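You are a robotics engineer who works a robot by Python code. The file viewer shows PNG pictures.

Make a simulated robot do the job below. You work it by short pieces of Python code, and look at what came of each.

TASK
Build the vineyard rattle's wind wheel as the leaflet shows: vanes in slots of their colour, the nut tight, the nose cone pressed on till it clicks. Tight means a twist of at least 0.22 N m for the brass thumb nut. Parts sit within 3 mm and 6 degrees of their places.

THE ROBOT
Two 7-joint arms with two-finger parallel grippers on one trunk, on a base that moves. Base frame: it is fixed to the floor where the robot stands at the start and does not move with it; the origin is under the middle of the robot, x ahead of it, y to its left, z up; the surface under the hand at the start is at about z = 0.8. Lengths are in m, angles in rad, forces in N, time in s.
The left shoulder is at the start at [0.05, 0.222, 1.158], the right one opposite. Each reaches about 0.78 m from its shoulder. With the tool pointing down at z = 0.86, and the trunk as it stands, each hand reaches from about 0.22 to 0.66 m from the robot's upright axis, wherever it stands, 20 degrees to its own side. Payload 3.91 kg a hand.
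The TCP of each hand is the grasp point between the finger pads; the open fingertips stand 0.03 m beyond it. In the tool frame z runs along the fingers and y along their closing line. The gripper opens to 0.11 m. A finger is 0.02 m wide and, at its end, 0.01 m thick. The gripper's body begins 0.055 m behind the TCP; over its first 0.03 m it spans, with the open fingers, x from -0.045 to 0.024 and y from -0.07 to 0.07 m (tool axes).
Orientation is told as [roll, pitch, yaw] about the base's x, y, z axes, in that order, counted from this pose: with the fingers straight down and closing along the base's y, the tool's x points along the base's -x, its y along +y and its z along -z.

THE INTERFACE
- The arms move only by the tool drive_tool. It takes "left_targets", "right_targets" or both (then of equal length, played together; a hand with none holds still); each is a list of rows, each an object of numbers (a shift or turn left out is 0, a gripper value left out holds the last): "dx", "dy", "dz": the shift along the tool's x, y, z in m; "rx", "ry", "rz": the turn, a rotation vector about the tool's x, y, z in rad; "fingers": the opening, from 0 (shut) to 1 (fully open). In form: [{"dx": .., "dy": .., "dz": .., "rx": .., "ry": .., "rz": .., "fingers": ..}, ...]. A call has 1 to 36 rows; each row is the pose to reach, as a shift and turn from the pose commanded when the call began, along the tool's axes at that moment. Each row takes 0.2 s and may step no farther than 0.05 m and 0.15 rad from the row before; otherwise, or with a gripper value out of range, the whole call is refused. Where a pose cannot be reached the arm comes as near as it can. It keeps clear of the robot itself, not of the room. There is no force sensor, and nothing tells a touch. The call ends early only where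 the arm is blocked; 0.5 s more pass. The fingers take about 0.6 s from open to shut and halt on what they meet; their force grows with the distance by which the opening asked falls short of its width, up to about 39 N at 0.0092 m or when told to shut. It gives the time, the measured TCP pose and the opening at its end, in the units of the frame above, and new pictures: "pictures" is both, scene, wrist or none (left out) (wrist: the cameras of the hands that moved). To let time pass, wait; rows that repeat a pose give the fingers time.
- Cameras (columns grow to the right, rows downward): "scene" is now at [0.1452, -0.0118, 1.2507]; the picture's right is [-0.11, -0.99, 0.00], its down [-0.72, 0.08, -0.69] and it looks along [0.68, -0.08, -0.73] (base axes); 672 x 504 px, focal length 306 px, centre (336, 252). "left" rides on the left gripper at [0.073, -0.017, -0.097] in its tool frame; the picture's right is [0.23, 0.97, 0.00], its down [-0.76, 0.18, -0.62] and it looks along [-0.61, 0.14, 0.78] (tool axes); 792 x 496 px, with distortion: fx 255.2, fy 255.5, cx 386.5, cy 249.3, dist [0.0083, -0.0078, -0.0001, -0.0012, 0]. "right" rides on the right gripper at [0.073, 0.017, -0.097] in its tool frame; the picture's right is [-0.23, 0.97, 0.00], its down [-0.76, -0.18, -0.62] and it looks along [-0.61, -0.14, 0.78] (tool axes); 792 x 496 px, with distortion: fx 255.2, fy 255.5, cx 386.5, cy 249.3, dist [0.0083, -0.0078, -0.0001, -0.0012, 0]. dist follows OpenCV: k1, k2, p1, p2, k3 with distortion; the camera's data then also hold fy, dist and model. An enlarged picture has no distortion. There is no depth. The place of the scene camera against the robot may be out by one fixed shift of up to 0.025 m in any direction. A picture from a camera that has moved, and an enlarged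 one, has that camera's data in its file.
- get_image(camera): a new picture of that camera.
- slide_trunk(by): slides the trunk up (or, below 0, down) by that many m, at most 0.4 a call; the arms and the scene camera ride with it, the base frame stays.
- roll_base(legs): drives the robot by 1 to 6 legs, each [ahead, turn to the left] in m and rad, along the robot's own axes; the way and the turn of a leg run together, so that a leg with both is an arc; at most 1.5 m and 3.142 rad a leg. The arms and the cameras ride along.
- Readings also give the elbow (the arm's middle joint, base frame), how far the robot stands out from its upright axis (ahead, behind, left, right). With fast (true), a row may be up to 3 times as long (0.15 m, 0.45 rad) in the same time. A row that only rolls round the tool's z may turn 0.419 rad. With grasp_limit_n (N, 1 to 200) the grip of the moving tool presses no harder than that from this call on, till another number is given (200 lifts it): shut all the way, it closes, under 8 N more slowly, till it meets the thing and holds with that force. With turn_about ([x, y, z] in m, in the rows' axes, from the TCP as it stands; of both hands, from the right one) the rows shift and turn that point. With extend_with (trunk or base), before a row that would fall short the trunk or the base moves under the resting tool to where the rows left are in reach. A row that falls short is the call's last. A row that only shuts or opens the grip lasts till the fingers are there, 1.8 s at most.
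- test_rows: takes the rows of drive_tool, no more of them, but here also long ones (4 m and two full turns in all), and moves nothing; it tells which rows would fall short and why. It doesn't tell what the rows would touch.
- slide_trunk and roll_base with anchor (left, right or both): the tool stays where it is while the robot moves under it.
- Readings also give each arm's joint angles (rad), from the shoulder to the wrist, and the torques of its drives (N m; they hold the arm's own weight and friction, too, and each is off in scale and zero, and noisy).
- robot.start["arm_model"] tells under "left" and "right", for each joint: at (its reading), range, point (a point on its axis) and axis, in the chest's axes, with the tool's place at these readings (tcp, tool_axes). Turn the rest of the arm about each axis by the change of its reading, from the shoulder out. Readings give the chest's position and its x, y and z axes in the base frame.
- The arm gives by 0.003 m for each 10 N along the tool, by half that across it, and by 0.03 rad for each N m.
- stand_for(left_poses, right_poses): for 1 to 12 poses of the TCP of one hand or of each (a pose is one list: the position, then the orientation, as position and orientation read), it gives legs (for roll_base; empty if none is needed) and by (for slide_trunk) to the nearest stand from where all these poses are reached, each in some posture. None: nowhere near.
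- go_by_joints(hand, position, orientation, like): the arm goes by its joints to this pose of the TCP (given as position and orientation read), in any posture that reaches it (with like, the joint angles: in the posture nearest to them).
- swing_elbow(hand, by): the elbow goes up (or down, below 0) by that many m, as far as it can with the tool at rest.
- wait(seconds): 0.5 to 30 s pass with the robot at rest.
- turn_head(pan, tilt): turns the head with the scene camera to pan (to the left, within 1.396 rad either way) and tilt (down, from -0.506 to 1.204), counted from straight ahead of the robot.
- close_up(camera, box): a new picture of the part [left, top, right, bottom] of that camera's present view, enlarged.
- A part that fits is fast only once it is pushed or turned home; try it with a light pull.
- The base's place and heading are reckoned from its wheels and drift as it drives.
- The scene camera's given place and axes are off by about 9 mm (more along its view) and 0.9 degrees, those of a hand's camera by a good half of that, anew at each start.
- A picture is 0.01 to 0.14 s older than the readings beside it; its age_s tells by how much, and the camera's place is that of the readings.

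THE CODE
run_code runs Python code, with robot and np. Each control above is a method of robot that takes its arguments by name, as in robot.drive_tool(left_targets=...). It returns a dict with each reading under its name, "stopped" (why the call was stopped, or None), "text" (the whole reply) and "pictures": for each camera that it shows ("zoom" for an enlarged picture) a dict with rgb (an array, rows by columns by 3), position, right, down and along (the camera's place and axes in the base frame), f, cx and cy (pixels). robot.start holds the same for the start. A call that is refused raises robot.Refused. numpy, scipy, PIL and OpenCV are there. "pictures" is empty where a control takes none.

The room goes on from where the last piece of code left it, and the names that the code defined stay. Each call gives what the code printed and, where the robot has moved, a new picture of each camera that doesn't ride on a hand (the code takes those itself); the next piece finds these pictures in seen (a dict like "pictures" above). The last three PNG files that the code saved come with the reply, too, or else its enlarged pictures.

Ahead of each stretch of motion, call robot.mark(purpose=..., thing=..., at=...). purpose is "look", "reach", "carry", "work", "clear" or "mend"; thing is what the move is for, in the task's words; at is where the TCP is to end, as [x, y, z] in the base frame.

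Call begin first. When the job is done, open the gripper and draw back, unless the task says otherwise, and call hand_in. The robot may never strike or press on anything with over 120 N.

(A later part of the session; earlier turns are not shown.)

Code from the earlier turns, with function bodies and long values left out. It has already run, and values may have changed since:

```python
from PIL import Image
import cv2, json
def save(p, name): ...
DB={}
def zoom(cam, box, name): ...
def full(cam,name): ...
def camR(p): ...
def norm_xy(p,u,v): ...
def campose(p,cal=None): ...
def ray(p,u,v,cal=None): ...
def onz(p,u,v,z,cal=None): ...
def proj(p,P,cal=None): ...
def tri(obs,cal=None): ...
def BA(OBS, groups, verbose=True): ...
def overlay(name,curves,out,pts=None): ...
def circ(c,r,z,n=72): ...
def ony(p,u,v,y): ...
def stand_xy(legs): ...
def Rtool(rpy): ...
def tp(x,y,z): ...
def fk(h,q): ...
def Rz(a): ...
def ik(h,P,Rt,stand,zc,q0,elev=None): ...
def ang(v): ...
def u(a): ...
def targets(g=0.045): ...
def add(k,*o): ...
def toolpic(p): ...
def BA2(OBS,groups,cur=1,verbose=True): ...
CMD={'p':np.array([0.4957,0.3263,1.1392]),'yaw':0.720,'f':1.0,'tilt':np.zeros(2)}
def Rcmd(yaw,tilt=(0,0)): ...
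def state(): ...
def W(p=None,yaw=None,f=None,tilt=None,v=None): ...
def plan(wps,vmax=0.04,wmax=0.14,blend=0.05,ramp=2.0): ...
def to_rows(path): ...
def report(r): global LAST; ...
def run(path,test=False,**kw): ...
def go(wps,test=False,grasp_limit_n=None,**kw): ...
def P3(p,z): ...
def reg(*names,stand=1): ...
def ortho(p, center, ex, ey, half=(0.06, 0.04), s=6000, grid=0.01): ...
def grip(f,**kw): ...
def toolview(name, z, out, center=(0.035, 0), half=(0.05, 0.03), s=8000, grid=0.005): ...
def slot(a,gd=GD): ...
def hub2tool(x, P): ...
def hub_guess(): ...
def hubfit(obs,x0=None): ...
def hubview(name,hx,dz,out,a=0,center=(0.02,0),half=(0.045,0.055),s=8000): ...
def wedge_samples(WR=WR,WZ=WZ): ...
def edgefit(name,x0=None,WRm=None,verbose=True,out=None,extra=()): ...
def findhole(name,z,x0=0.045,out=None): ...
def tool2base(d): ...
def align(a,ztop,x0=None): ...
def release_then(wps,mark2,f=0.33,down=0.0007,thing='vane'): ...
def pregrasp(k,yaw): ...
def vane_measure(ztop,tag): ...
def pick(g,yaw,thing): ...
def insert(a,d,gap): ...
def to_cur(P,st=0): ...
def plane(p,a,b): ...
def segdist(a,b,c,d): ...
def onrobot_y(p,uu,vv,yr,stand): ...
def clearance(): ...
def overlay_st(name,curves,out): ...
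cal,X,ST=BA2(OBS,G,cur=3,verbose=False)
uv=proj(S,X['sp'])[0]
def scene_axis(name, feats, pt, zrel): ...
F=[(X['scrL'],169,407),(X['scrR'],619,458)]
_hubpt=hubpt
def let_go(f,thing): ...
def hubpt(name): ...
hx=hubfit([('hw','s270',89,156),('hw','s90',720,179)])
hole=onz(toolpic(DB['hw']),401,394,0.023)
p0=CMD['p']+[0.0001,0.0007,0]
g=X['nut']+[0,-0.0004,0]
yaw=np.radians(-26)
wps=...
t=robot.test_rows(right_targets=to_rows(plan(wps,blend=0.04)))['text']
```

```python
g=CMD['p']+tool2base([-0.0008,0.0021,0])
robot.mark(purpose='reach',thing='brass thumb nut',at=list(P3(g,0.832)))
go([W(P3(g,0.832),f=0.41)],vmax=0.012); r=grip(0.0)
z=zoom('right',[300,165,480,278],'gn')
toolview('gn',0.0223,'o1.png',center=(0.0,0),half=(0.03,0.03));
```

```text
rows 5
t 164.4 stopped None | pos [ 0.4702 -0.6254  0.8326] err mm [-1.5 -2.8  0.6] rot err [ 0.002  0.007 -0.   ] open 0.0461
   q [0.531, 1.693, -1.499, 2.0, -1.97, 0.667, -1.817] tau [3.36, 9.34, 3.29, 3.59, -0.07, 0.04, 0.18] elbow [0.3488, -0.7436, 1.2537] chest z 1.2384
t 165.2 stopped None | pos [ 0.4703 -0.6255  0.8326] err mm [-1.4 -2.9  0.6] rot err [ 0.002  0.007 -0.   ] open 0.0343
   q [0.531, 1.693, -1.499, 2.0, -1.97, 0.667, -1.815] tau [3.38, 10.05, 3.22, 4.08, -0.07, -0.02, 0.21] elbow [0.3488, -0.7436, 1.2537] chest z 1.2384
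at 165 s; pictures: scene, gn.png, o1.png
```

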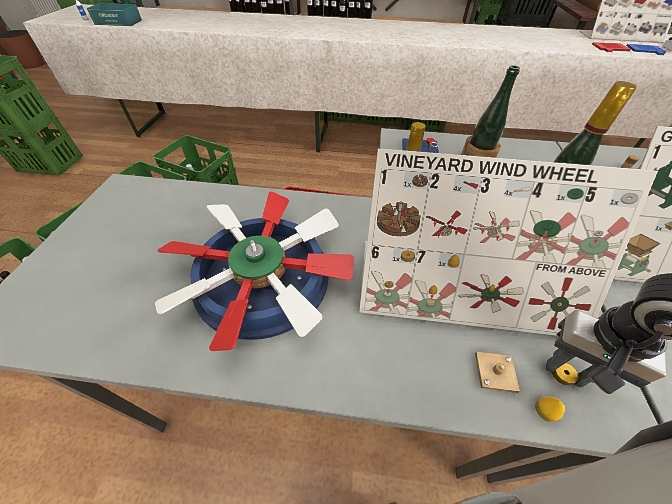

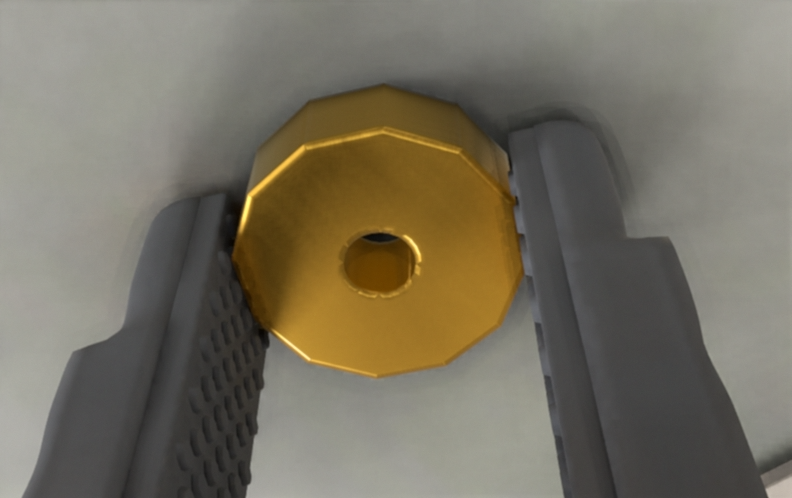

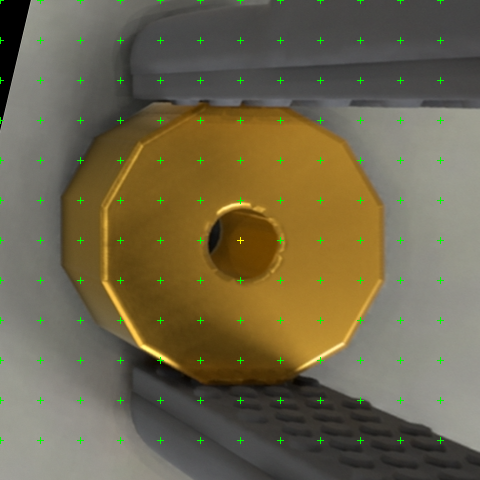

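```python
tgt=np.array([0.6026,-0.0592,0])
wps=[W(P3(CMD['p'],0.90),v=0.025),W([0.465,-0.50,0.925],np.radians(-12)),W([0.49,-0.23,0.97],np.radians(25)),W(P3(tgt,0.98),0.95),W(P3(tgt,0.948),v=0.015)]
t=robot.test_rows(right_targets=to_rows(plan(wps,blend=0.035)))['text']; print(t)
assert 'every row' in t
robot.mark(purpose='carry',thing='brass thumb nut',at=list(P3(tgt,0.94)))
go(wps,blend=0.035)
z=zoom('right',[270,90,500,255],'hn'); zoom('scene',[uv[0]-56,uv[1]-40,uv[0]+56,uv[1]+44],'s17')
toolview('hn',CMD['p'][2]-0.886,'o1.png',center=(0.01,0),half=(0.04,0.03));
```

```text
every row is in reach
rows 22
t 169.9 stopped None | pos [ 0.6028 -0.059   0.9492] err mm [0.2 0.2 1.2] rot err [ 0.004 -0.     0.002] open 0.0343
   q [1.269, -0.051, -1.372, 0.888, -1.936, 1.538, -2.813] tau [15.52, -1.04, 4.16, 5.31, -0.13, -0.02, 0.17] elbow [0.5036, -0.3323, 1.154] chest z 1.2376
at 170 s; pictures: scene, hn.png, s17.png, o1.png
```

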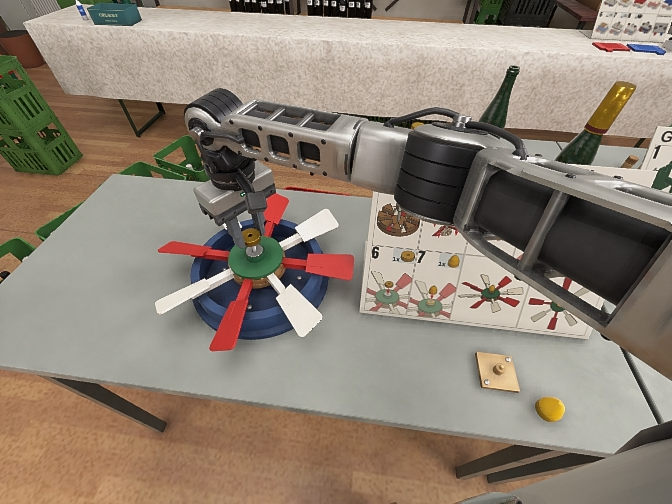

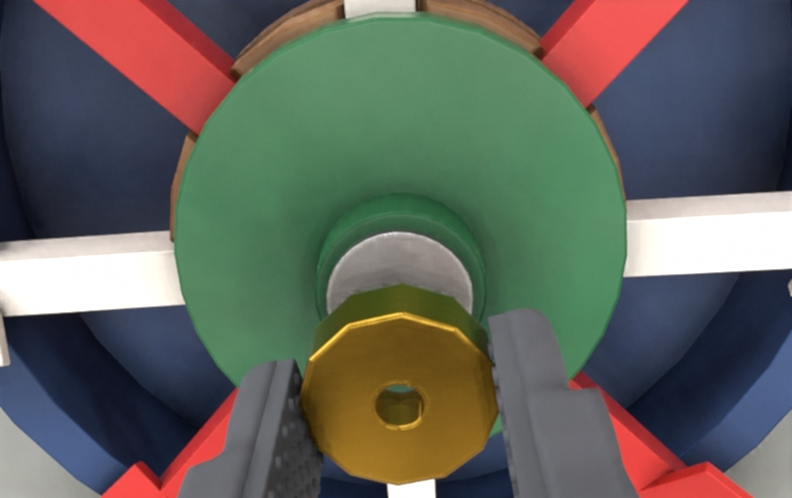

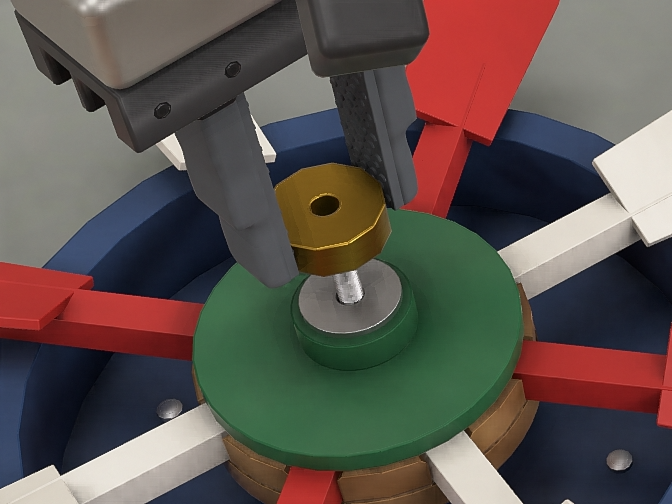

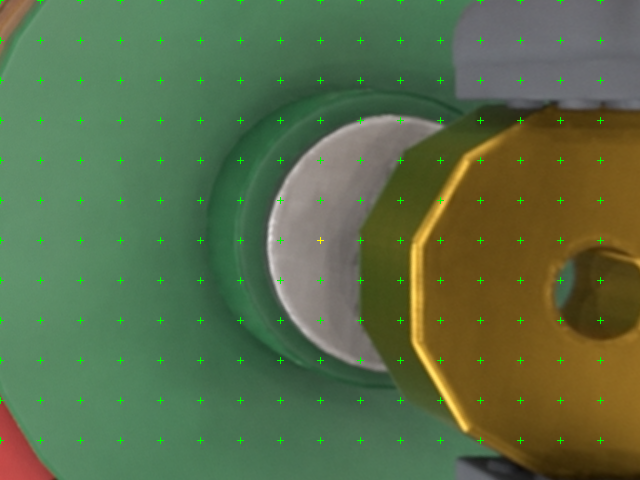

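```python
F2=[(X['scrL'],169,409),(X['scrR'],619,460)]; F16=[(X['scrL'],169,348),(X['scrR'],619,399)]
ref=scene_axis('s16',F16,(337,183),X['sp'][2]); print('spindle ref',((ref-X['sp'])*1000).round(1))
for zz in (0.8855,0.8865): print('washer off spindle',zz,((scene_axis('s16',F16,(350,235),zz)-ref)*1000).round(1))
for zz in (0.927,0.928): print('nut off spindle',zz,((scene_axis('s17',F2,(324.5,205),zz)-ref)*1000).round(1))
```

```text
spindle ref [-0.7 -0.2  0. ]
washer off spindle 0.8855 [ -0.1   0.6 -24.3]
washer off spindle 0.8865 [ -0.9   0.2 -23.3]
nut off spindle 0.927 [ 0.   0.4 17.2]
nut off spindle 0.928 [-0.9 -0.1 18.2]
at 170 s; pictures: none, as the robot has not moved
```

```python
robot.mark(purpose='carry',thing='brass thumb nut',at=list(P3(CMD['p'],0.939)))
p0=CMD['p']+[0.0003,-0.0003,0]
go([W(P3(p0,0.939))],vmax=0.003)
SBOX=[uv[0]-56,uv[1]-40,uv[0]+56,uv[1]+44]
z=zoom('right',[270,90,500,255],'hn2'); zoom('scene',SBOX,'s18');
```

```text
rows 6
t 171.4 stopped None | pos [ 0.6019 -0.0602  0.9387] err mm [-1.  -0.7 -0.3] rot err [0.006 0.005 0.   ] open 0.0343
   q [1.253, -0.052, -1.381, 0.878, -1.941, 1.518, -2.817] tau [14.87, -1.63, 3.88, 4.84, -0.09, 0.2, 0.18] elbow [0.5019, -0.3342, 1.1487] chest z 1.2376
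at 171 s; pictures: scene, hn2.png, s18.png
```

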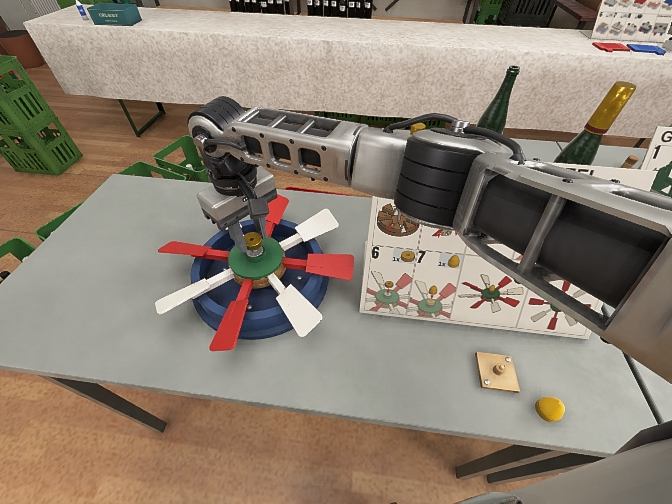

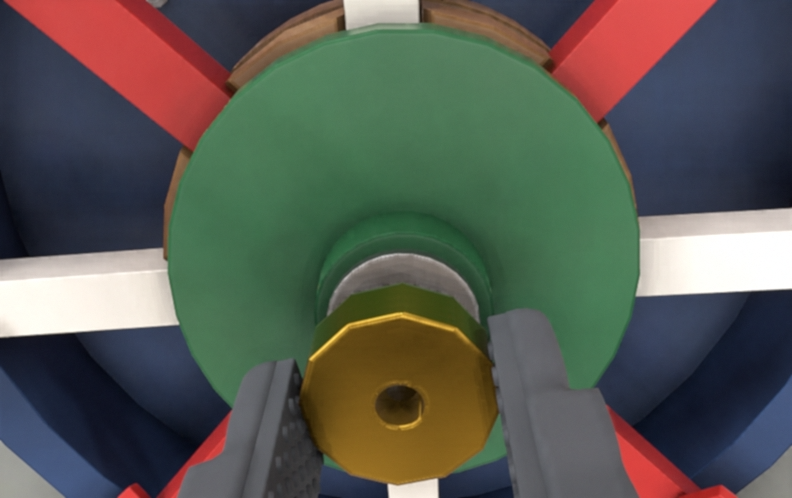

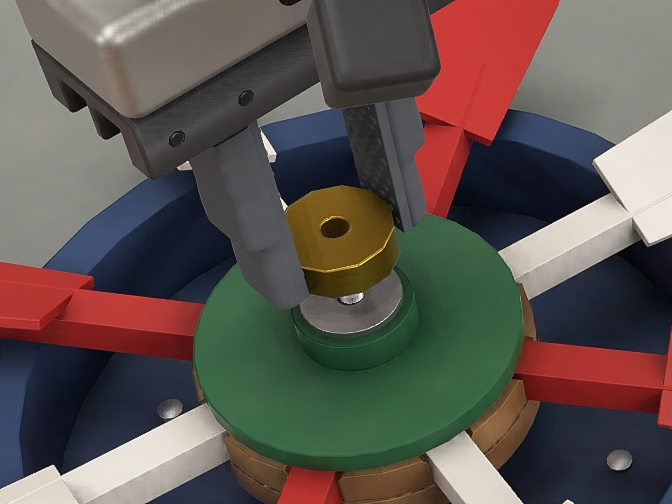

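```python
def nutz(name,uvh,F=F2):
    p=DB[name]; e=np.mean([np.array([a,b])-proj(p,P)[0] for P,a,b in F],axis=0)
    zs=np.arange(0.885,0.935,0.0001); pr=proj(p,np.c_[np.full(len(zs),ref[0]),np.full(len(zs),ref[1]),zs])+e
    i=np.argmin(np.linalg.norm(pr-uvh,axis=1)); return zs[i].round(4),(np.array(uvh)-pr[i]).round(1)
print(nutz('s17',(324.5,205)),nutz('s18',(335,227)))
robot.mark(purpose='work',thing='brass thumb nut',at=list(P3(CMD['p'],0.92)))
go([W(P3(CMD['p']+[-0.0002,0.0004,0],0.935))],vmax=0.002)
z=zoom('right',[270,90,500,255],'hn2'); zoom('scene',SBOX,'s19');
```

```text
(np.float64(0.9272), array([-1.2,  0.3])) (np.float64(0.9171), array([ 2.6, -0.8]))
rows 5
t 172.8 stopped None | pos [ 0.6013 -0.0601  0.934 ] err mm [-1.4 -1.  -1. ] rot err [0.006 0.005 0.   ] open 0.0343
   q [1.25, -0.059, -1.384, 0.864, -1.943, 1.51, -2.824] tau [15.58, -1.77, 4.01, 4.79, -0.08, 0.04, 0.13] elbow [0.5021, -0.328, 1.1499] chest z 1.2376
at 173 s; pictures: scene, hn2.png, s19.png
```

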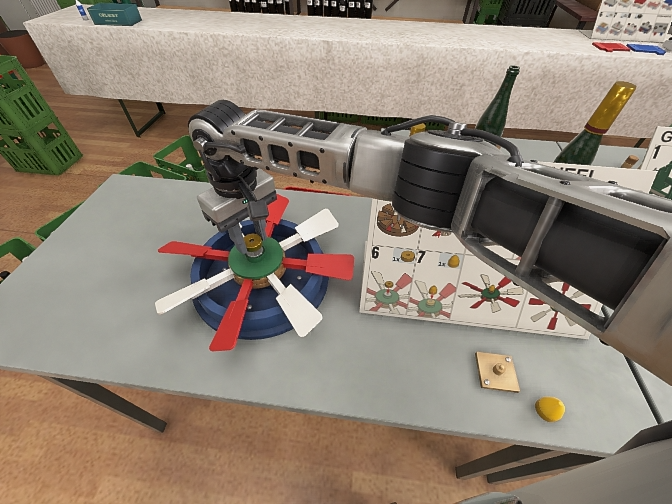

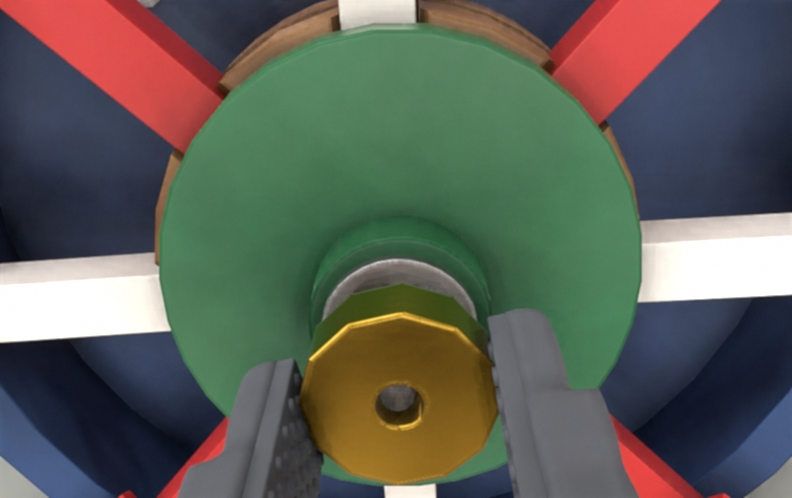

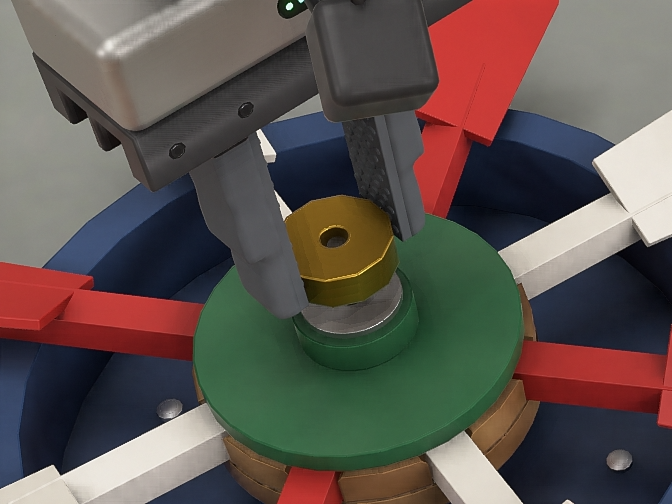

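```python
for zc in (0.930,0.925,0.921):
    r=go([W(P3(CMD['p'],zc))],vmax=0.003,ramp=1.0)
    if r['right_joint torques'][0]<13.6 or r['right_position'][2]-zc>0.0018: break
z=zoom('right',[270,90,500,255],'hn2'); zoom('scene',SBOX,'s20');
```

```text
rows 3
t 173.6 stopped None | pos [ 0.6014 -0.0599  0.9311] err mm [-1.3 -0.8  1.1] rot err [0.005 0.    0.001] open 0.0343
   q [1.243, -0.059, -1.389, 0.866, -1.948, 1.503, -2.82] tau [13.96, -1.65, 3.51, 5.7, 0.36, 0.11, 0.26] elbow [0.4967, -0.3293, 1.1472] chest z 1.2376
rows 3
t 174.4 stopped None | pos [ 0.6021 -0.0597  0.925 ] err mm [-0.6 -0.6  0. ] rot err [0.005 0.003 0.001] open 0.0343
   q [1.236, -0.065, -1.393, 0.846, -1.95, 1.491, -2.831] tau [14.16, -1.95, 3.55, 5.26, 0.37, 0.27, 0.08] elbow [0.4953, -0.3277, 1.1488] chest z 1.2376
rows 3
t 175.2 stopped None | pos [ 0.6021 -0.0593  0.9248] err mm [-0.6 -0.2  3.8] rot err [-0.001  0.001 -0.001] open 0.0343
   q [1.237, -0.073, -1.395, 0.833, -1.948, 1.491, -2.836] tau [11.02, -1.94, 2.32, 4.39, 0.28, -0.33, 0.09] elbow [0.4935, -0.3256, 1.1471] chest z 1.24
at 175 s; pictures: scene, hn2.png, s20.png
```

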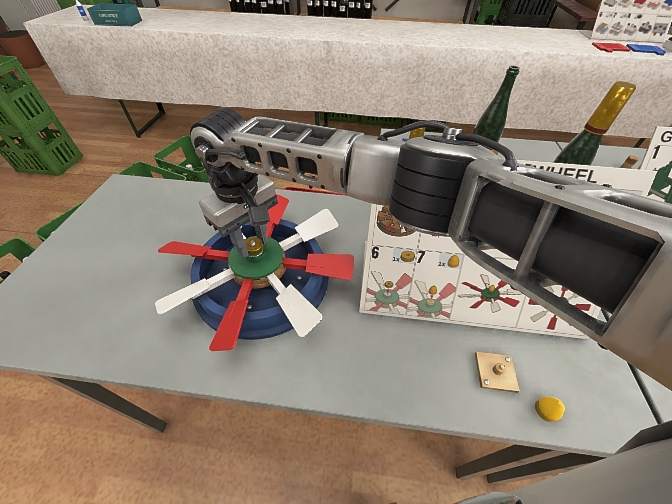

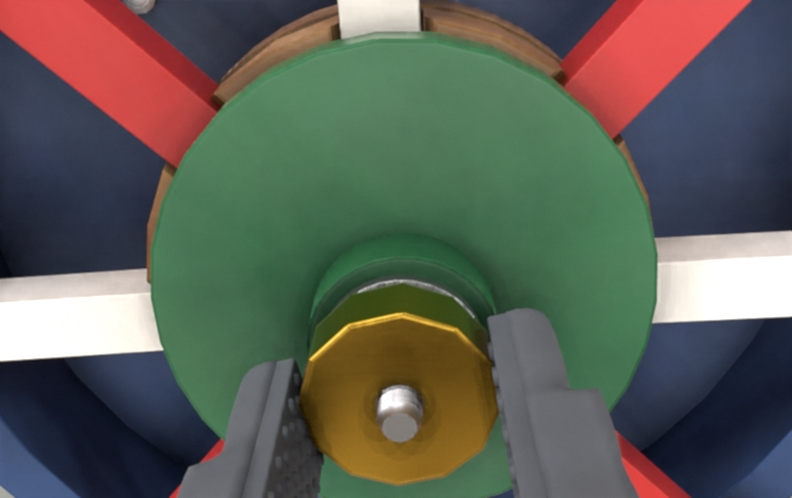

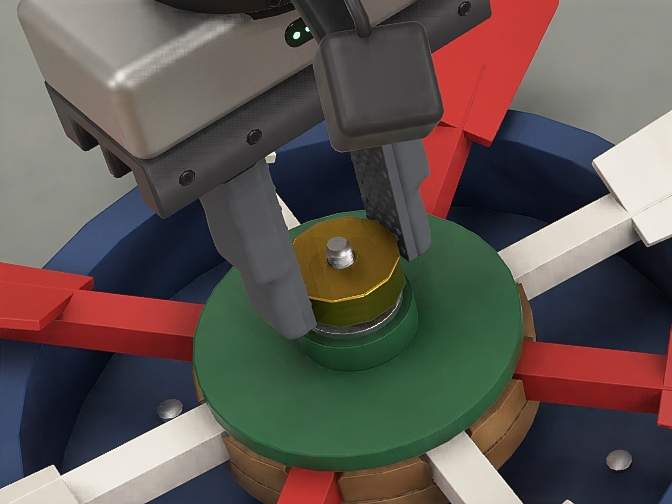

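```python
def twist(da,dz=0.0,w=0.3,lim=None):
    return go([W(CMD['p']+[0,0,dz],CMD['yaw']+da)],wmax=w,ramp=1.0,vmax=0.005,grasp_limit_n=lim)
print(robot.get_image(camera='scene').keys())
robot.mark(purpose='work',thing='brass thumb nut',at=list(P3(CMD['p'],0.919)))
r=twist(-1.2,dz=0.0005,lim=16)
r=twist(-1.9,dz=-0.0005)
z=zoom('right',[270,90,500,275],'hn3'); zoom('scene',SBOX,'s21');
```

```text
dict_keys(['stopped', 'text', 'taken', 'pictures'])
rows 6
t 176.9 stopped None | pos [ 0.6029 -0.0608  0.9248] err mm [ 0.2 -1.7  3.3] rot err [0.    0.002 0.003] open 0.0346
   q [1.197, -0.077, -1.3, 0.841, -2.042, 1.534, -1.655] tau [12.74, -3.34, 3.0, 4.79, 0.3, -0.63, 0.23] elbow [0.4926, -0.3264, 1.1318] chest z 1.2372
rows 8
t 178.8 stopped None | pos [ 0.6011 -0.0607  0.9244] err mm [-1.6 -1.6  3.4] rot err [-0.003  0.003  0.002] open 0.0346
   q [1.1, -0.113, -1.079, 0.845, -2.272, 1.623, 0.19] tau [12.57, -2.64, 3.15, 6.24, -0.07, -1.05, 0.21] elbow [0.4809, -0.3219, 1.1124] chest z 1.2376
at 179 s; pictures: scene, hn3.png, s21.png
```

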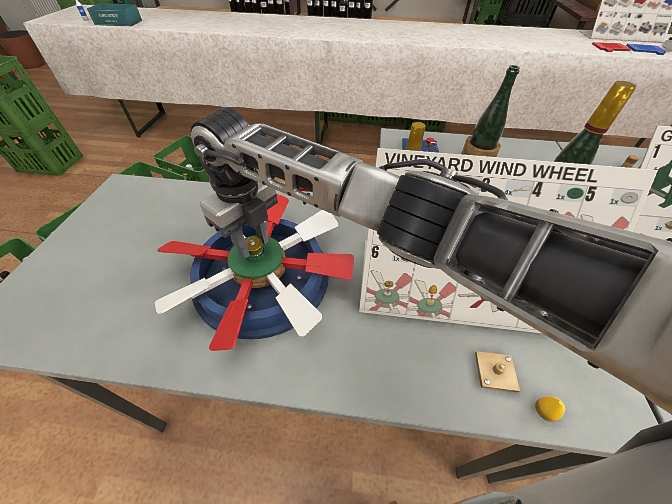

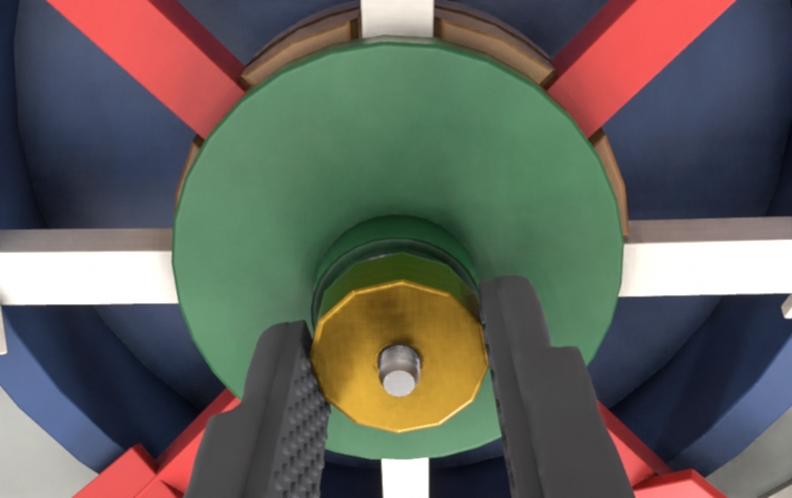

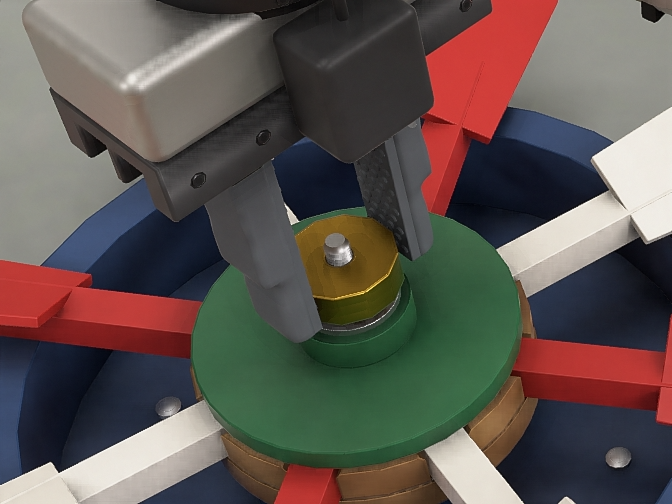

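```python
def up(name,box,out,k=4):
    im=Image.fromarray(DB[name]['rgb']).crop(box); im=im.resize((im.width*k,im.height*k),Image.BICUBIC); im.save(out); return np.array(im)
ims=[]
for n in ('hn2','hn3'):
    im,_=ortho(toolpic(DB[n]),[0,0,0.021],[-1,0,0],[0,1,0],(0.02,0.02),11000,0.005); ims.append(im)
Image.fromarray(np.hstack(ims)).save('o1.png')
Image.fromarray(np.hstack([up('s20',(280,205,420,345),'t.png',3),up('s21',(280,205,420,345),'t.png',3)])).save('o2.png')
```

```text
at 179 s; pictures: o1.png, t.png, o2.png
```

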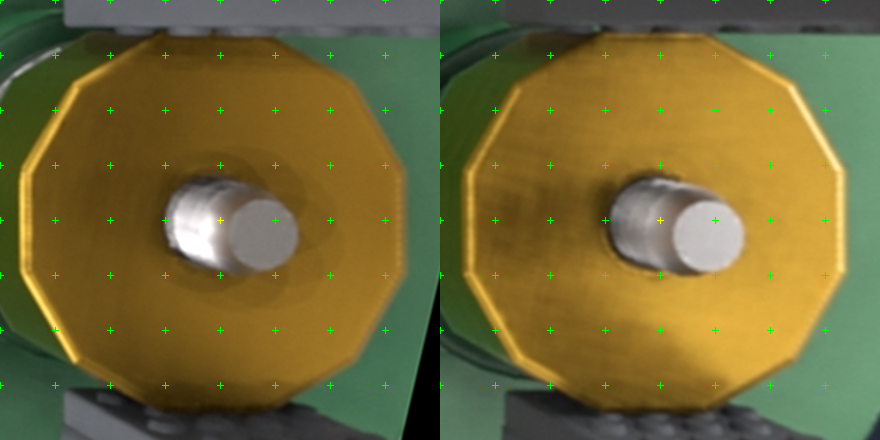

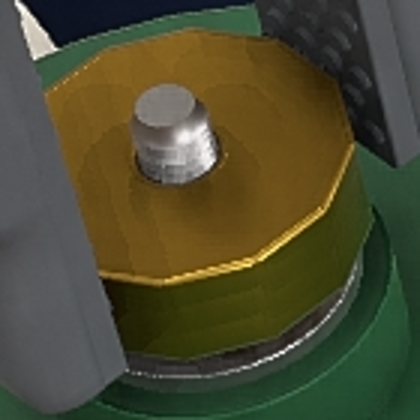

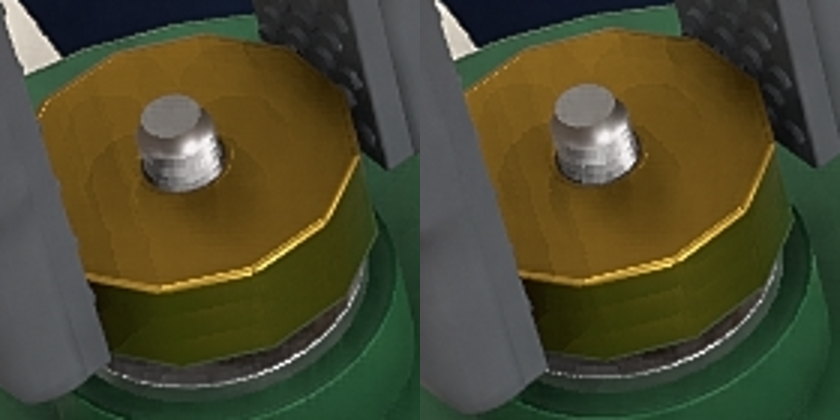

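```python
def protrusion(tag,ztop=0.021):
    n='np_'+tag; zoom('right',[320,180,452,263],n); p=toolpic(DB[n]); s=12000
    im,raw=ortho(p,[0,0,ztop],[-1,0,0],[0,1,0],(0.022,0.02),s,0); f=raw.astype(float)
    grey=(np.abs(f[...,0]-f[...,2])<45)&(np.abs(f[...,0]-f[...,1])<25)&(f.sum(2)>150)
    brass=((f[...,0]-f[...,2])>50)&(f[...,0]>=f[...,1])
    rows=slice(225,265); bx=np.median([np.where(brass[y])[0].max() for y in range(225,265)])
    sub=grey[170:330,200:440].astype(np.uint8); sub=cv2.morphologyEx(sub,cv2.MORPH_OPEN,np.ones((7,7),np.uint8)); ys,xs=np.where(sub); sx=xs.max()+200
    cx=bx-0.0174*s; top=(sx-0.0031*s-cx)/s; h=top*0.116/(0.0735+top)
    cv2.line(raw,(int(bx),200),(int(bx),290),(0,255,0)); cv2.line(raw,(int(sx),200),(int(sx),290),(0,255,0)); Image.fromarray(raw).save('np.png')
    print('nut centre x mm',round(-(cx-264)/s*1000,2),'spindle stands out mm',round(h*1000,2)); return h
protrusion('a')
r=go([W(CMD['p']+[-0.0007,-0.0005,0.001],CMD['yaw']-2.55)],wmax=0.38,ramp=1.0)
protrusion('b'); zoom('scene',SBOX,'s22');
```

```text
nut centre x mm 0.4 spindle stands out mm 7.23
rows 8
t 180.7 stopped None | pos [ 0.6024 -0.0593  0.9242] err mm [0.4 0.3 2.2] rot err [ 0.003 -0.001  0.007] open 0.0346
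   q [1.044, -0.145, -0.939, 0.853, -2.423, 1.67, 2.693] tau [12.78, -2.12, 2.64, 6.05, 0.07, 0.5, 0.22] elbow [0.4694, -0.317, 1.0969] chest z 1.2363
nut centre x mm 0.48 spindle stands out mm 8.03
at 181 s; pictures: scene, np_b.png, np.png, s22.png
```

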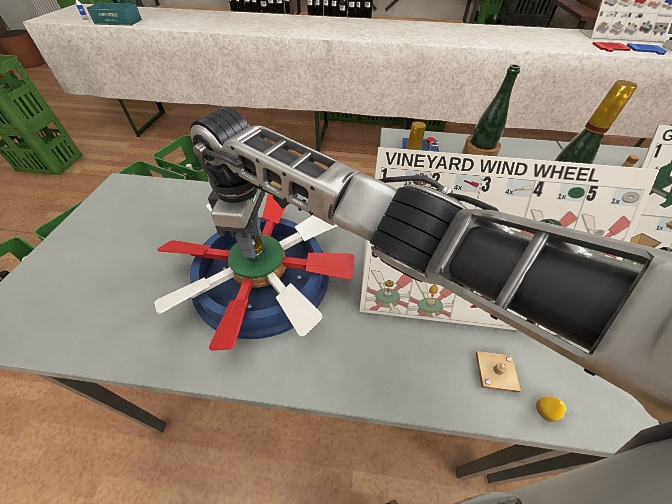

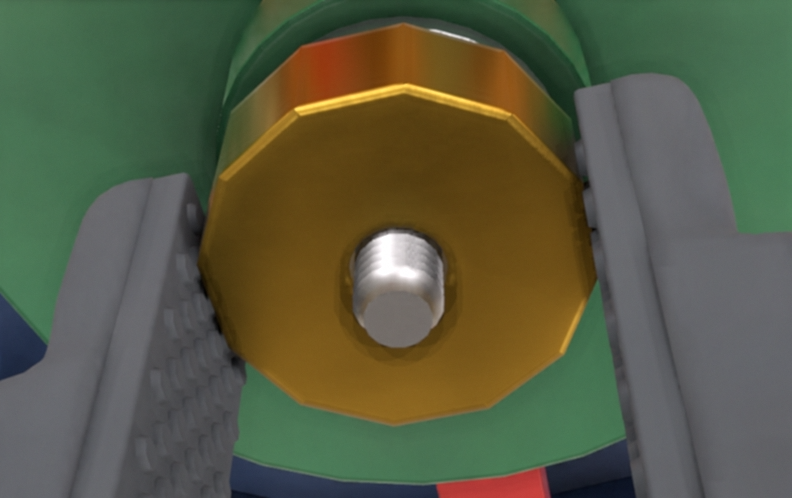

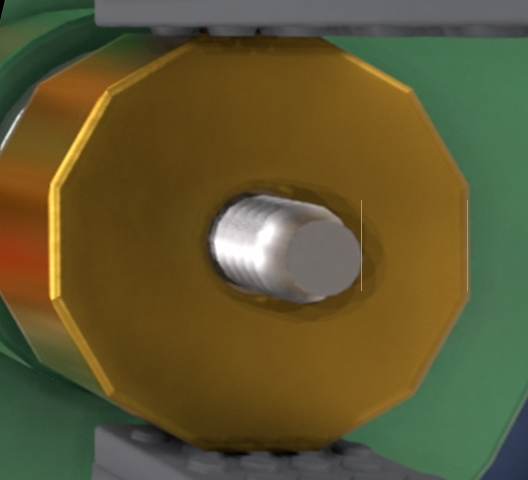

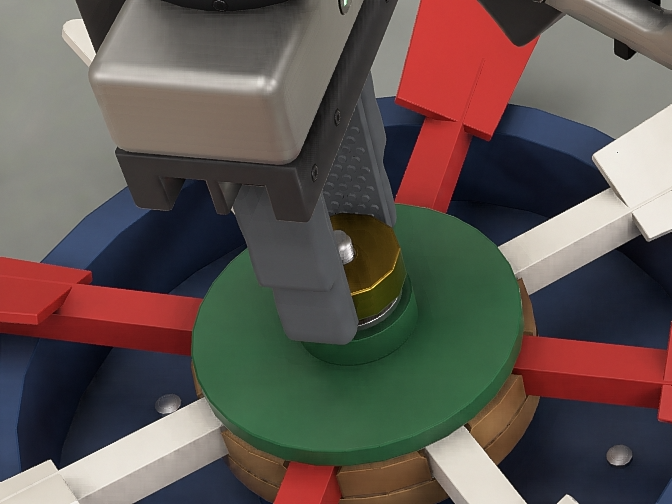

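```python
def regrip(back,z):
    s=state(); s[2]=z; s[4]=0.41; run(np.array([s]))
    go([W(None,CMD['yaw']+back)],wmax=0.41,ramp=1.0)
    return grip(0.0,grasp_limit_n=16)
robot.mark(purpose='work',thing='brass thumb nut',at=list(P3(CMD['p'],0.92)))
t=robot.test_rows(right_targets=to_rows(plan([W(None,CMD['yaw']+5.76)],wmax=0.41,ramp=1.0)))['text']; print(t)
back=5.76 if 'every row' in t else 5.236
regrip(back,0.9232); protrusion('c')
r=go([W(CMD['p']+[0,0,-0.002],CMD['yaw']-back)],wmax=0.38,ramp=1.0)
protrusion('d'); zoom('scene',SBOX,'s22');
```

```text
every row is in reach
t 181.4 stopped None | pos [ 0.601  -0.0623  0.9229] err mm [-1.  -2.7 -0.3] rot err [ 0.005 -0.001 -0.002] open 0.0457
   q [1.04, -0.141, -0.937, 0.862, -2.423, 1.674, 2.704] tau [15.26, -2.81, 2.69, 6.75, 0.0, -0.04, 0.11] elbow [0.4685, -0.3168, 1.0989] chest z 1.2363
rows 16
t 185.1 stopped None | pos [ 0.6022 -0.0605  0.9229] err mm [ 0.2 -0.9 -0.3] rot err [0.    0.    0.008] open 0.0457
   q [1.288, -0.059, -1.51, 0.848, -1.834, 1.442, -2.927] tau [15.48, -0.61, 4.06, 4.46, 0.05, 0.17, 0.16] elbow [0.4997, -0.3286, 1.1566] chest z 1.2381
t 186.0 stopped None | pos [ 0.602  -0.0616  0.9243] err mm [ 0.  -2.   1.1] rot err [-0.001  0.    -0.001] open 0.0344
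   q [1.286, -0.058, -1.51, 0.85, -1.836, 1.442, -2.92] tau [14.65, -1.76, 3.98, 4.89, 0.42, 0.32, 0.24] elbow [0.4999, -0.3258, 1.1577] chest z 1.2381
nut centre x mm -0.27 spindle stands out mm 7.92
rows 17
t 189.8 stopped None | pos [ 0.6014 -0.0593  0.9222] err mm [-0.6  0.3  1. ] rot err [ 0.005 -0.003 -0.003] open 0.0344
   q [1.04, -0.143, -0.946, 0.85, -2.421, 1.658, 2.7] tau [13.04, -3.3, 2.31, 6.23, 0.34, 0.4, 0.17] elbow [0.469, -0.315, 1.1002] chest z 1.2388
nut centre x mm -0.18 spindle stands out mm 9.49
at 190 s; pictures: scene, np_d.png, np.png, s22.png
```

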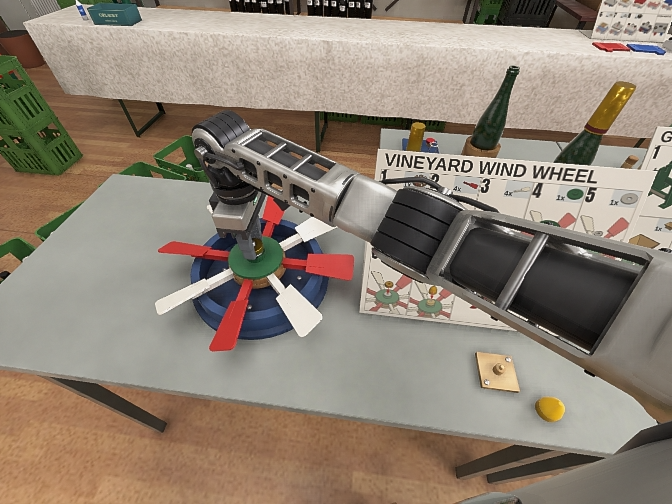

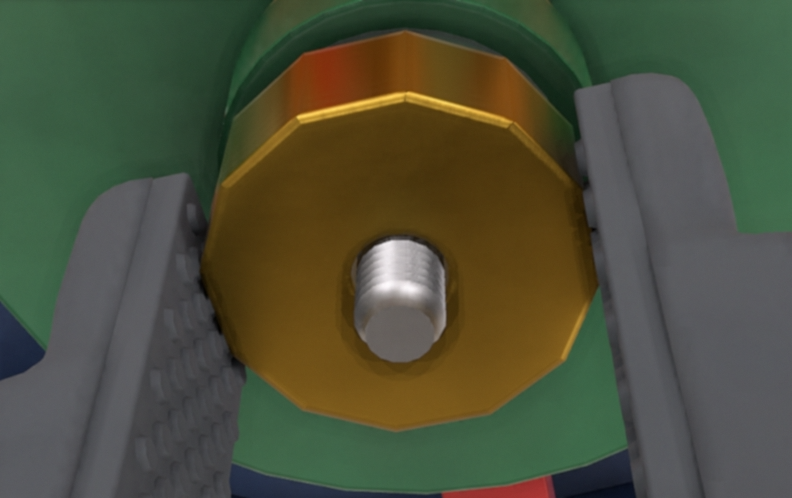

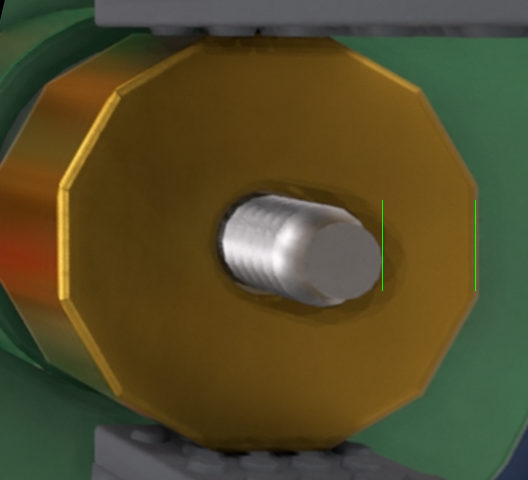

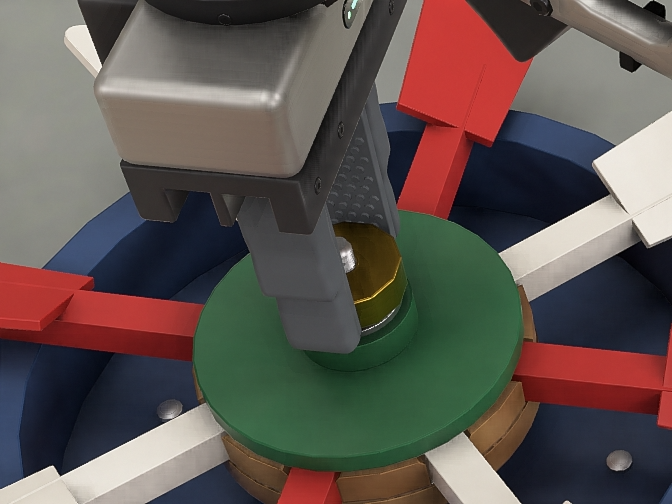

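```python
CMD_p=CMD['p'].copy()
regrip(5.76,0.9218); protrusion('e'); zoom('scene',[uv[0]-25,uv[1]-12,uv[0]+27,uv[1]+27],'s23');
```

```text
t 190.4 stopped None | pos [ 0.6014 -0.0598  0.9211] err mm [-0.6 -0.2 -0.7] rot err [ 0.003  0.006 -0.001] open 0.0454
   q [1.042, -0.148, -0.944, 0.836, -2.416, 1.656, 2.693] tau [14.7, -2.67, 2.63, 6.67, 0.04, 0.03, 0.12] elbow [0.4683, -0.3139, 1.1006] chest z 1.2387
rows 16
t 194.0 stopped None | pos [ 0.6011 -0.0598  0.9215] err mm [-0.9 -0.2 -0.3] rot err [0.    0.002 0.008] open 0.0454
   q [1.288, -0.061, -1.515, 0.845, -1.831, 1.438, -2.929] tau [15.47, -0.9, 3.93, 4.09, 0.01, 0.05, 0.13] elbow [0.4981, -0.3267, 1.1545] chest z 1.236
t 195.1 stopped None | pos [ 0.6011 -0.0607  0.9211] err mm [-0.9 -1.1 -0.7] rot err [-0.    -0.001 -0.001] open 0.0345
   q [1.288, -0.059, -1.515, 0.848, -1.833, 1.438, -2.922] tau [14.7, -1.3, 3.42, 4.73, 0.29, 0.22, 0.2] elbow [0.503, -0.3291, 1.1554] chest z 1.236
nut centre x mm -1.02 spindle stands out mm 9.27
at 195 s; pictures: scene, np_e.png, np.png, s23.png
```

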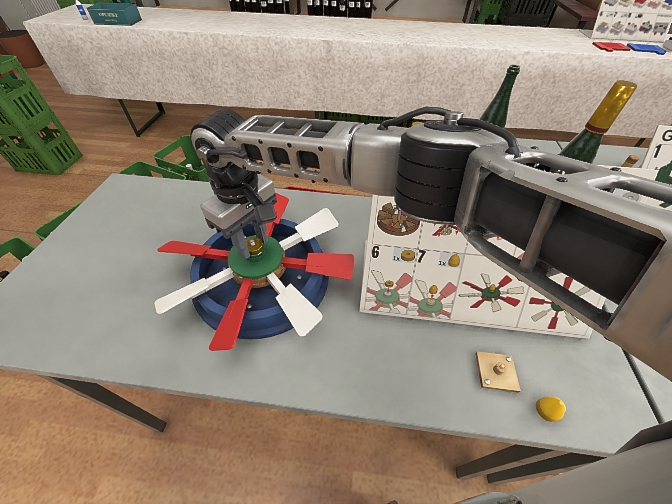

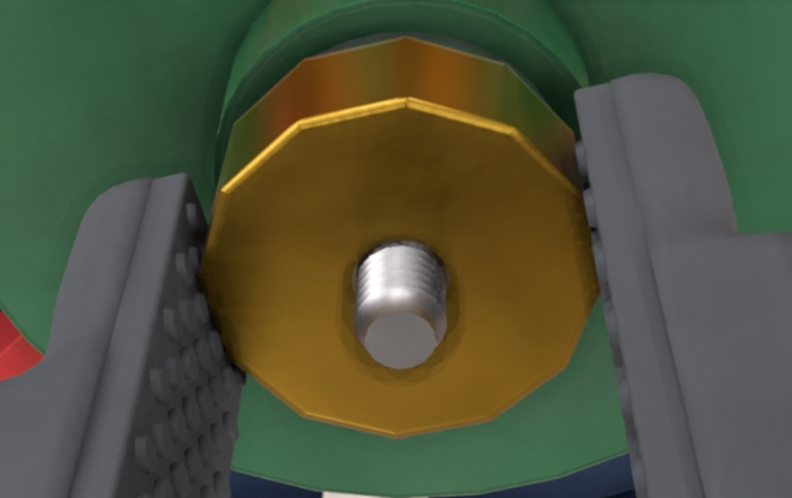

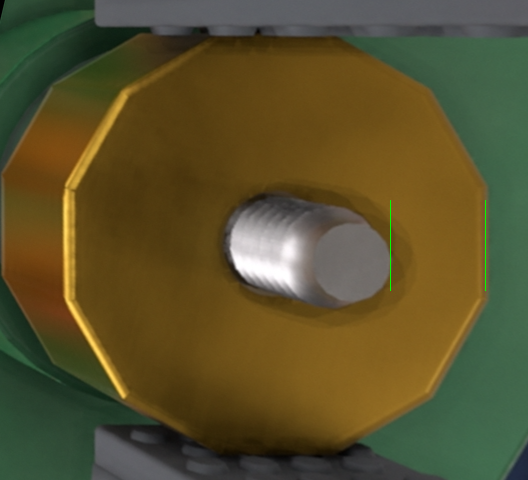

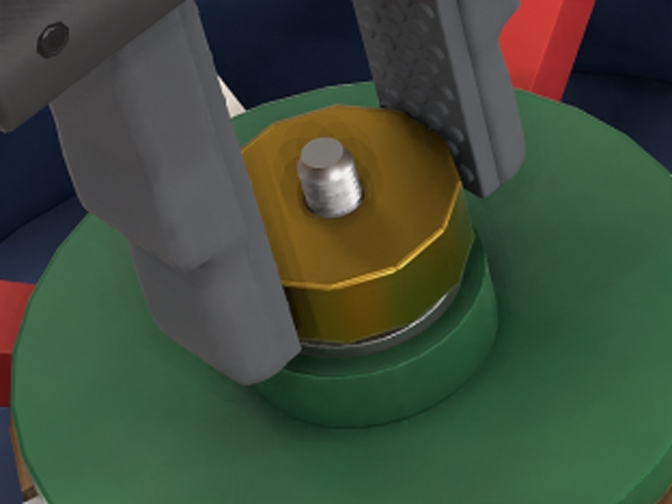

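```python
r=go([W(CMD['p']+[0,0,-0.0017],CMD['yaw']-5.76)],wmax=0.38,ramp=1.0)
protrusion('f'); zoom('scene',[uv[0]-25,uv[1]-12,uv[0]+27,uv[1]+27],'s23');
```

```text
rows 17
t 198.9 stopped None | pos [ 0.6019 -0.0611  0.9215] err mm [-0.1 -1.5  1.4] rot err [ 0.003  0.001 -0.002] open 0.0345
   q [1.04, -0.145, -0.948, 0.841, -2.419, 1.653, 2.698] tau [14.6, -2.44, 3.12, 7.4, -0.05, 0.03, 0.17] elbow [0.4653, -0.3171, 1.1003] chest z 1.2408
nut centre x mm -1.02 spindle stands out mm 10.59
at 199 s; pictures: scene, np_f.png, np.png, s23.png
```

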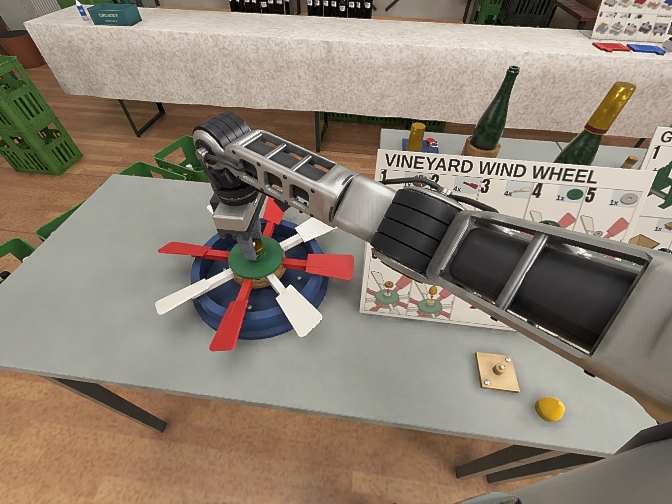

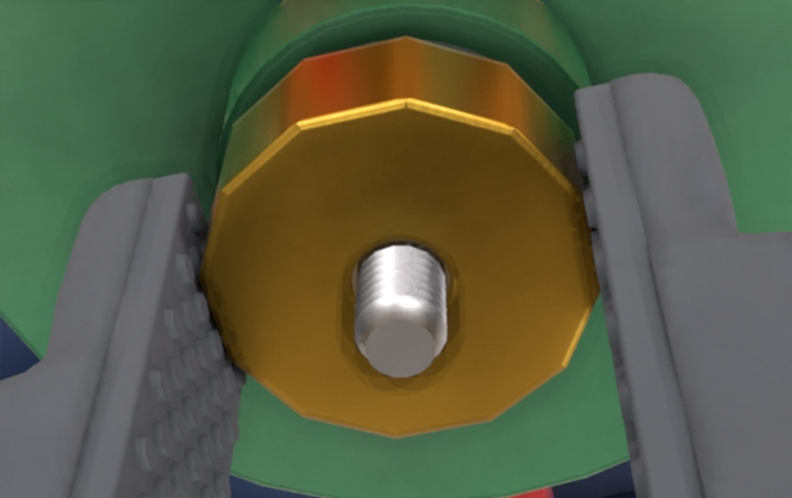

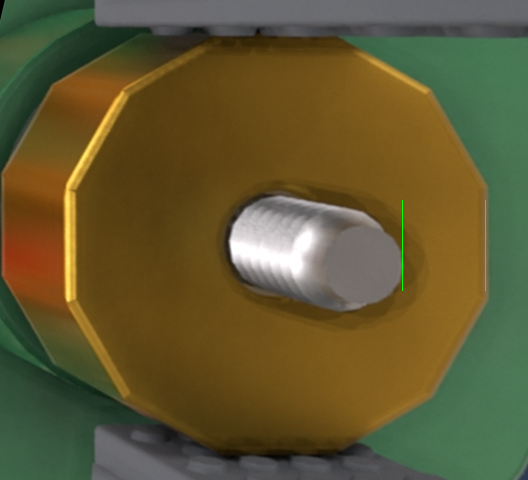

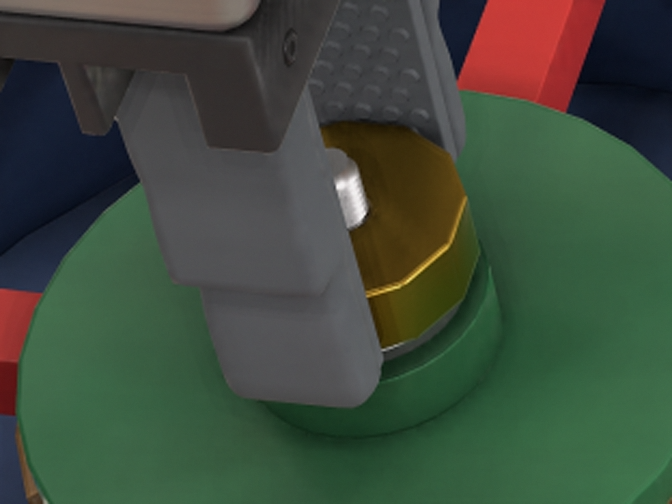

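```python
regrip(5.76,0.9212); Y0=CMD['yaw']; protrusion('g')
r=go([W(CMD['p']+[0,0,-0.0007],CMD['yaw']-2.4)],wmax=0.38,ramp=1.0)
while r['right_joint torques'][6]<0.33 and Y0-CMD['yaw']<5.3:
    s=state(); s[3]-=0.4; s[2]-=0.0001; r=run(np.array([s]))
print('turned',Y0-CMD['yaw']); protrusion('h'); zoom('scene',[uv[0]-25,uv[1]-12,uv[0]+27,uv[1]+27],'s23');
```

```text
t 199.6 stopped None | pos [ 0.6018 -0.0592  0.9224] err mm [-0.2  0.4  1.2] rot err [ 0.003  0.001 -0.004] open 0.0455
   q [1.04, -0.145, -0.949, 0.841, -2.417, 1.653, 2.7] tau [14.56, -3.04, 2.62, 6.6, -0.08, 0.06, 0.12] elbow [0.4662, -0.3159, 1.1004] chest z 1.2407
rows 16
t 203.4 stopped None | pos [ 0.6019 -0.0597  0.921 ] err mm [-0.1 -0.1 -0.2] rot err [ 0.     0.001 -0.002] open 0.0455
   q [1.281, -0.061, -1.51, 0.845, -1.841, 1.438, -2.922] tau [14.92, -0.92, 4.12, 4.3, -0.07, 0.04, 0.1] elbow [0.4994, -0.328, 1.1545] chest z 1.2393
t 204.3 stopped None | pos [ 0.6022 -0.0599  0.9212] err mm [ 0.2 -0.3  0. ] rot err [ 0.     0.001 -0.   ] open 0.0343
   q [1.281, -0.063, -1.508, 0.841, -1.841, 1.438, -2.927] tau [15.52, -2.41, 4.29, 4.37, 0.05, -0.34, 0.15] elbow [0.5016, -0.3288, 1.1534] chest z 1.2393
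nut centre x mm -0.18 spindle stands out mm 10.59
rows 8
t 206.3 stopped None | pos [ 0.6023 -0.0599  0.9207] err mm [ 0.3 -0.3  0.2] rot err [ 0.005  0.001 -0.002] open 0.0343
   q [1.211, -0.068, -1.353, 0.845, -1.995, 1.503, -0.55] tau [13.24, -1.68, 3.58, 5.37, 0.07, 0.09, 0.21] elbow [0.4959, -0.3271, 1.1402] chest z 1.2391
t 206.8 stopped None | pos [ 0.6023 -0.0598  0.9206] err mm [ 0.3 -0.2  0.2] rot err [ 0.005 -0.002  0.001] open 0.0343
   q [1.176, -0.077, -1.283, 0.841, -2.068, 1.527, -0.168] tau [13.35, -1.91, 3.43, 5.25, 0.05, 0.11, 0.22] elbow [0.4913, -0.3274, 1.1308] chest z 1.2404
t 207.5 stopped None | pos [ 0.6023 -0.0598  0.9205] err mm [ 0.3 -0.2  0.2] rot err [ 0.002 -0.001 -0.004] open 0.0343
   q [1.164, -0.082, -1.255, 0.841, -2.1, 1.539, 0.23] tau [13.67, -1.82, 3.46, 5.01, 0.08, -0.05, 0.14] elbow [0.4889, -0.3276, 1.1279] chest z 1.2404
t 208.0 stopped None | pos [ 0.6022 -0.0599  0.9205] err mm [ 0.2 -0.3  0.3] rot err [ 0.001 -0.001  0.001] open 0.0343
   q [1.152, -0.086, -1.225, 0.843, -2.129, 1.553, 0.62] tau [12.85, -2.06, 2.93, 5.07, 0.3, 0.39, 0.22] elbow [0.488, -0.3277, 1.1275] chest z 1.2404
t 208.7 stopped None | pos [ 0.6028 -0.0606  0.9213] err mm [ 0.8 -1.   1.2] rot err [ 0.002  0.004 -0.005] open 0.0343
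   q [1.138, -0.094, -1.19, 0.834, -2.161, 1.566, 1.012] tau [13.5, -1.97, 3.07, 5.23, -0.12, 0.02, 0.2] elbow [0.4873, -0.3247, 1.1278] chest z 1.2404
t 209.2 stopped None | pos [ 0.6027 -0.0608  0.9212] err mm [ 0.7 -1.2  1.2] rot err [ 0.005  0.002 -0.   ] open 0.0343
   q [1.11, -0.101, -1.122, 0.846, -2.232, 1.595, 1.395] tau [12.86, -2.55, 2.68, 5.79, 0.32, 0.39, 0.22] elbow [0.4833, -0.3222, 1.1173] chest z 1.2388
t 210.0 stopped None | pos [ 0.6026 -0.0608  0.9211] err mm [ 0.6 -1.2  1.2] rot err [ 0.003  0.001 -0.003] open 0.0343
   q [1.093, -0.108, -1.084, 0.85, -2.274, 1.611, 1.787] tau [12.07, -2.84, 2.55, 5.79, 0.49, 0.56, 0.2] elbow [0.4802, -0.3229, 1.1143] chest z 1.2389
t 210.8 stopped None | pos [ 0.6026 -0.0608  0.921 ] err mm [ 0.6 -1.2  1.2] rot err [ 0.001 -0.002 -0.003] open 0.0343
   q [1.077, -0.12, -1.042, 0.845, -2.318, 1.627, 2.175] tau [12.42, -2.64, 2.38, 6.21, 0.29, 0.4, 0.2] elbow [0.4778, -0.324, 1.1064] chest z 1.2388
t 211.3 stopped None | pos [ 0.6026 -0.0607  0.9209] err mm [ 0.6 -1.1  1.2] rot err [ 0.    -0.001 -0.   ] open 0.0343
   q [1.061, -0.133, -1.0, 0.84, -2.365, 1.639, 2.552] tau [13.04, -3.07, 2.38, 6.3, 0.2, -0.16, 0.24] elbow [0.4741, -0.3217, 1.1076] chest z 1.2389
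turned 5.6
nut centre x mm -0.27 spindle stands out mm 11.66
at 211 s; pictures: scene, np_h.png, np.png, s23.png
```

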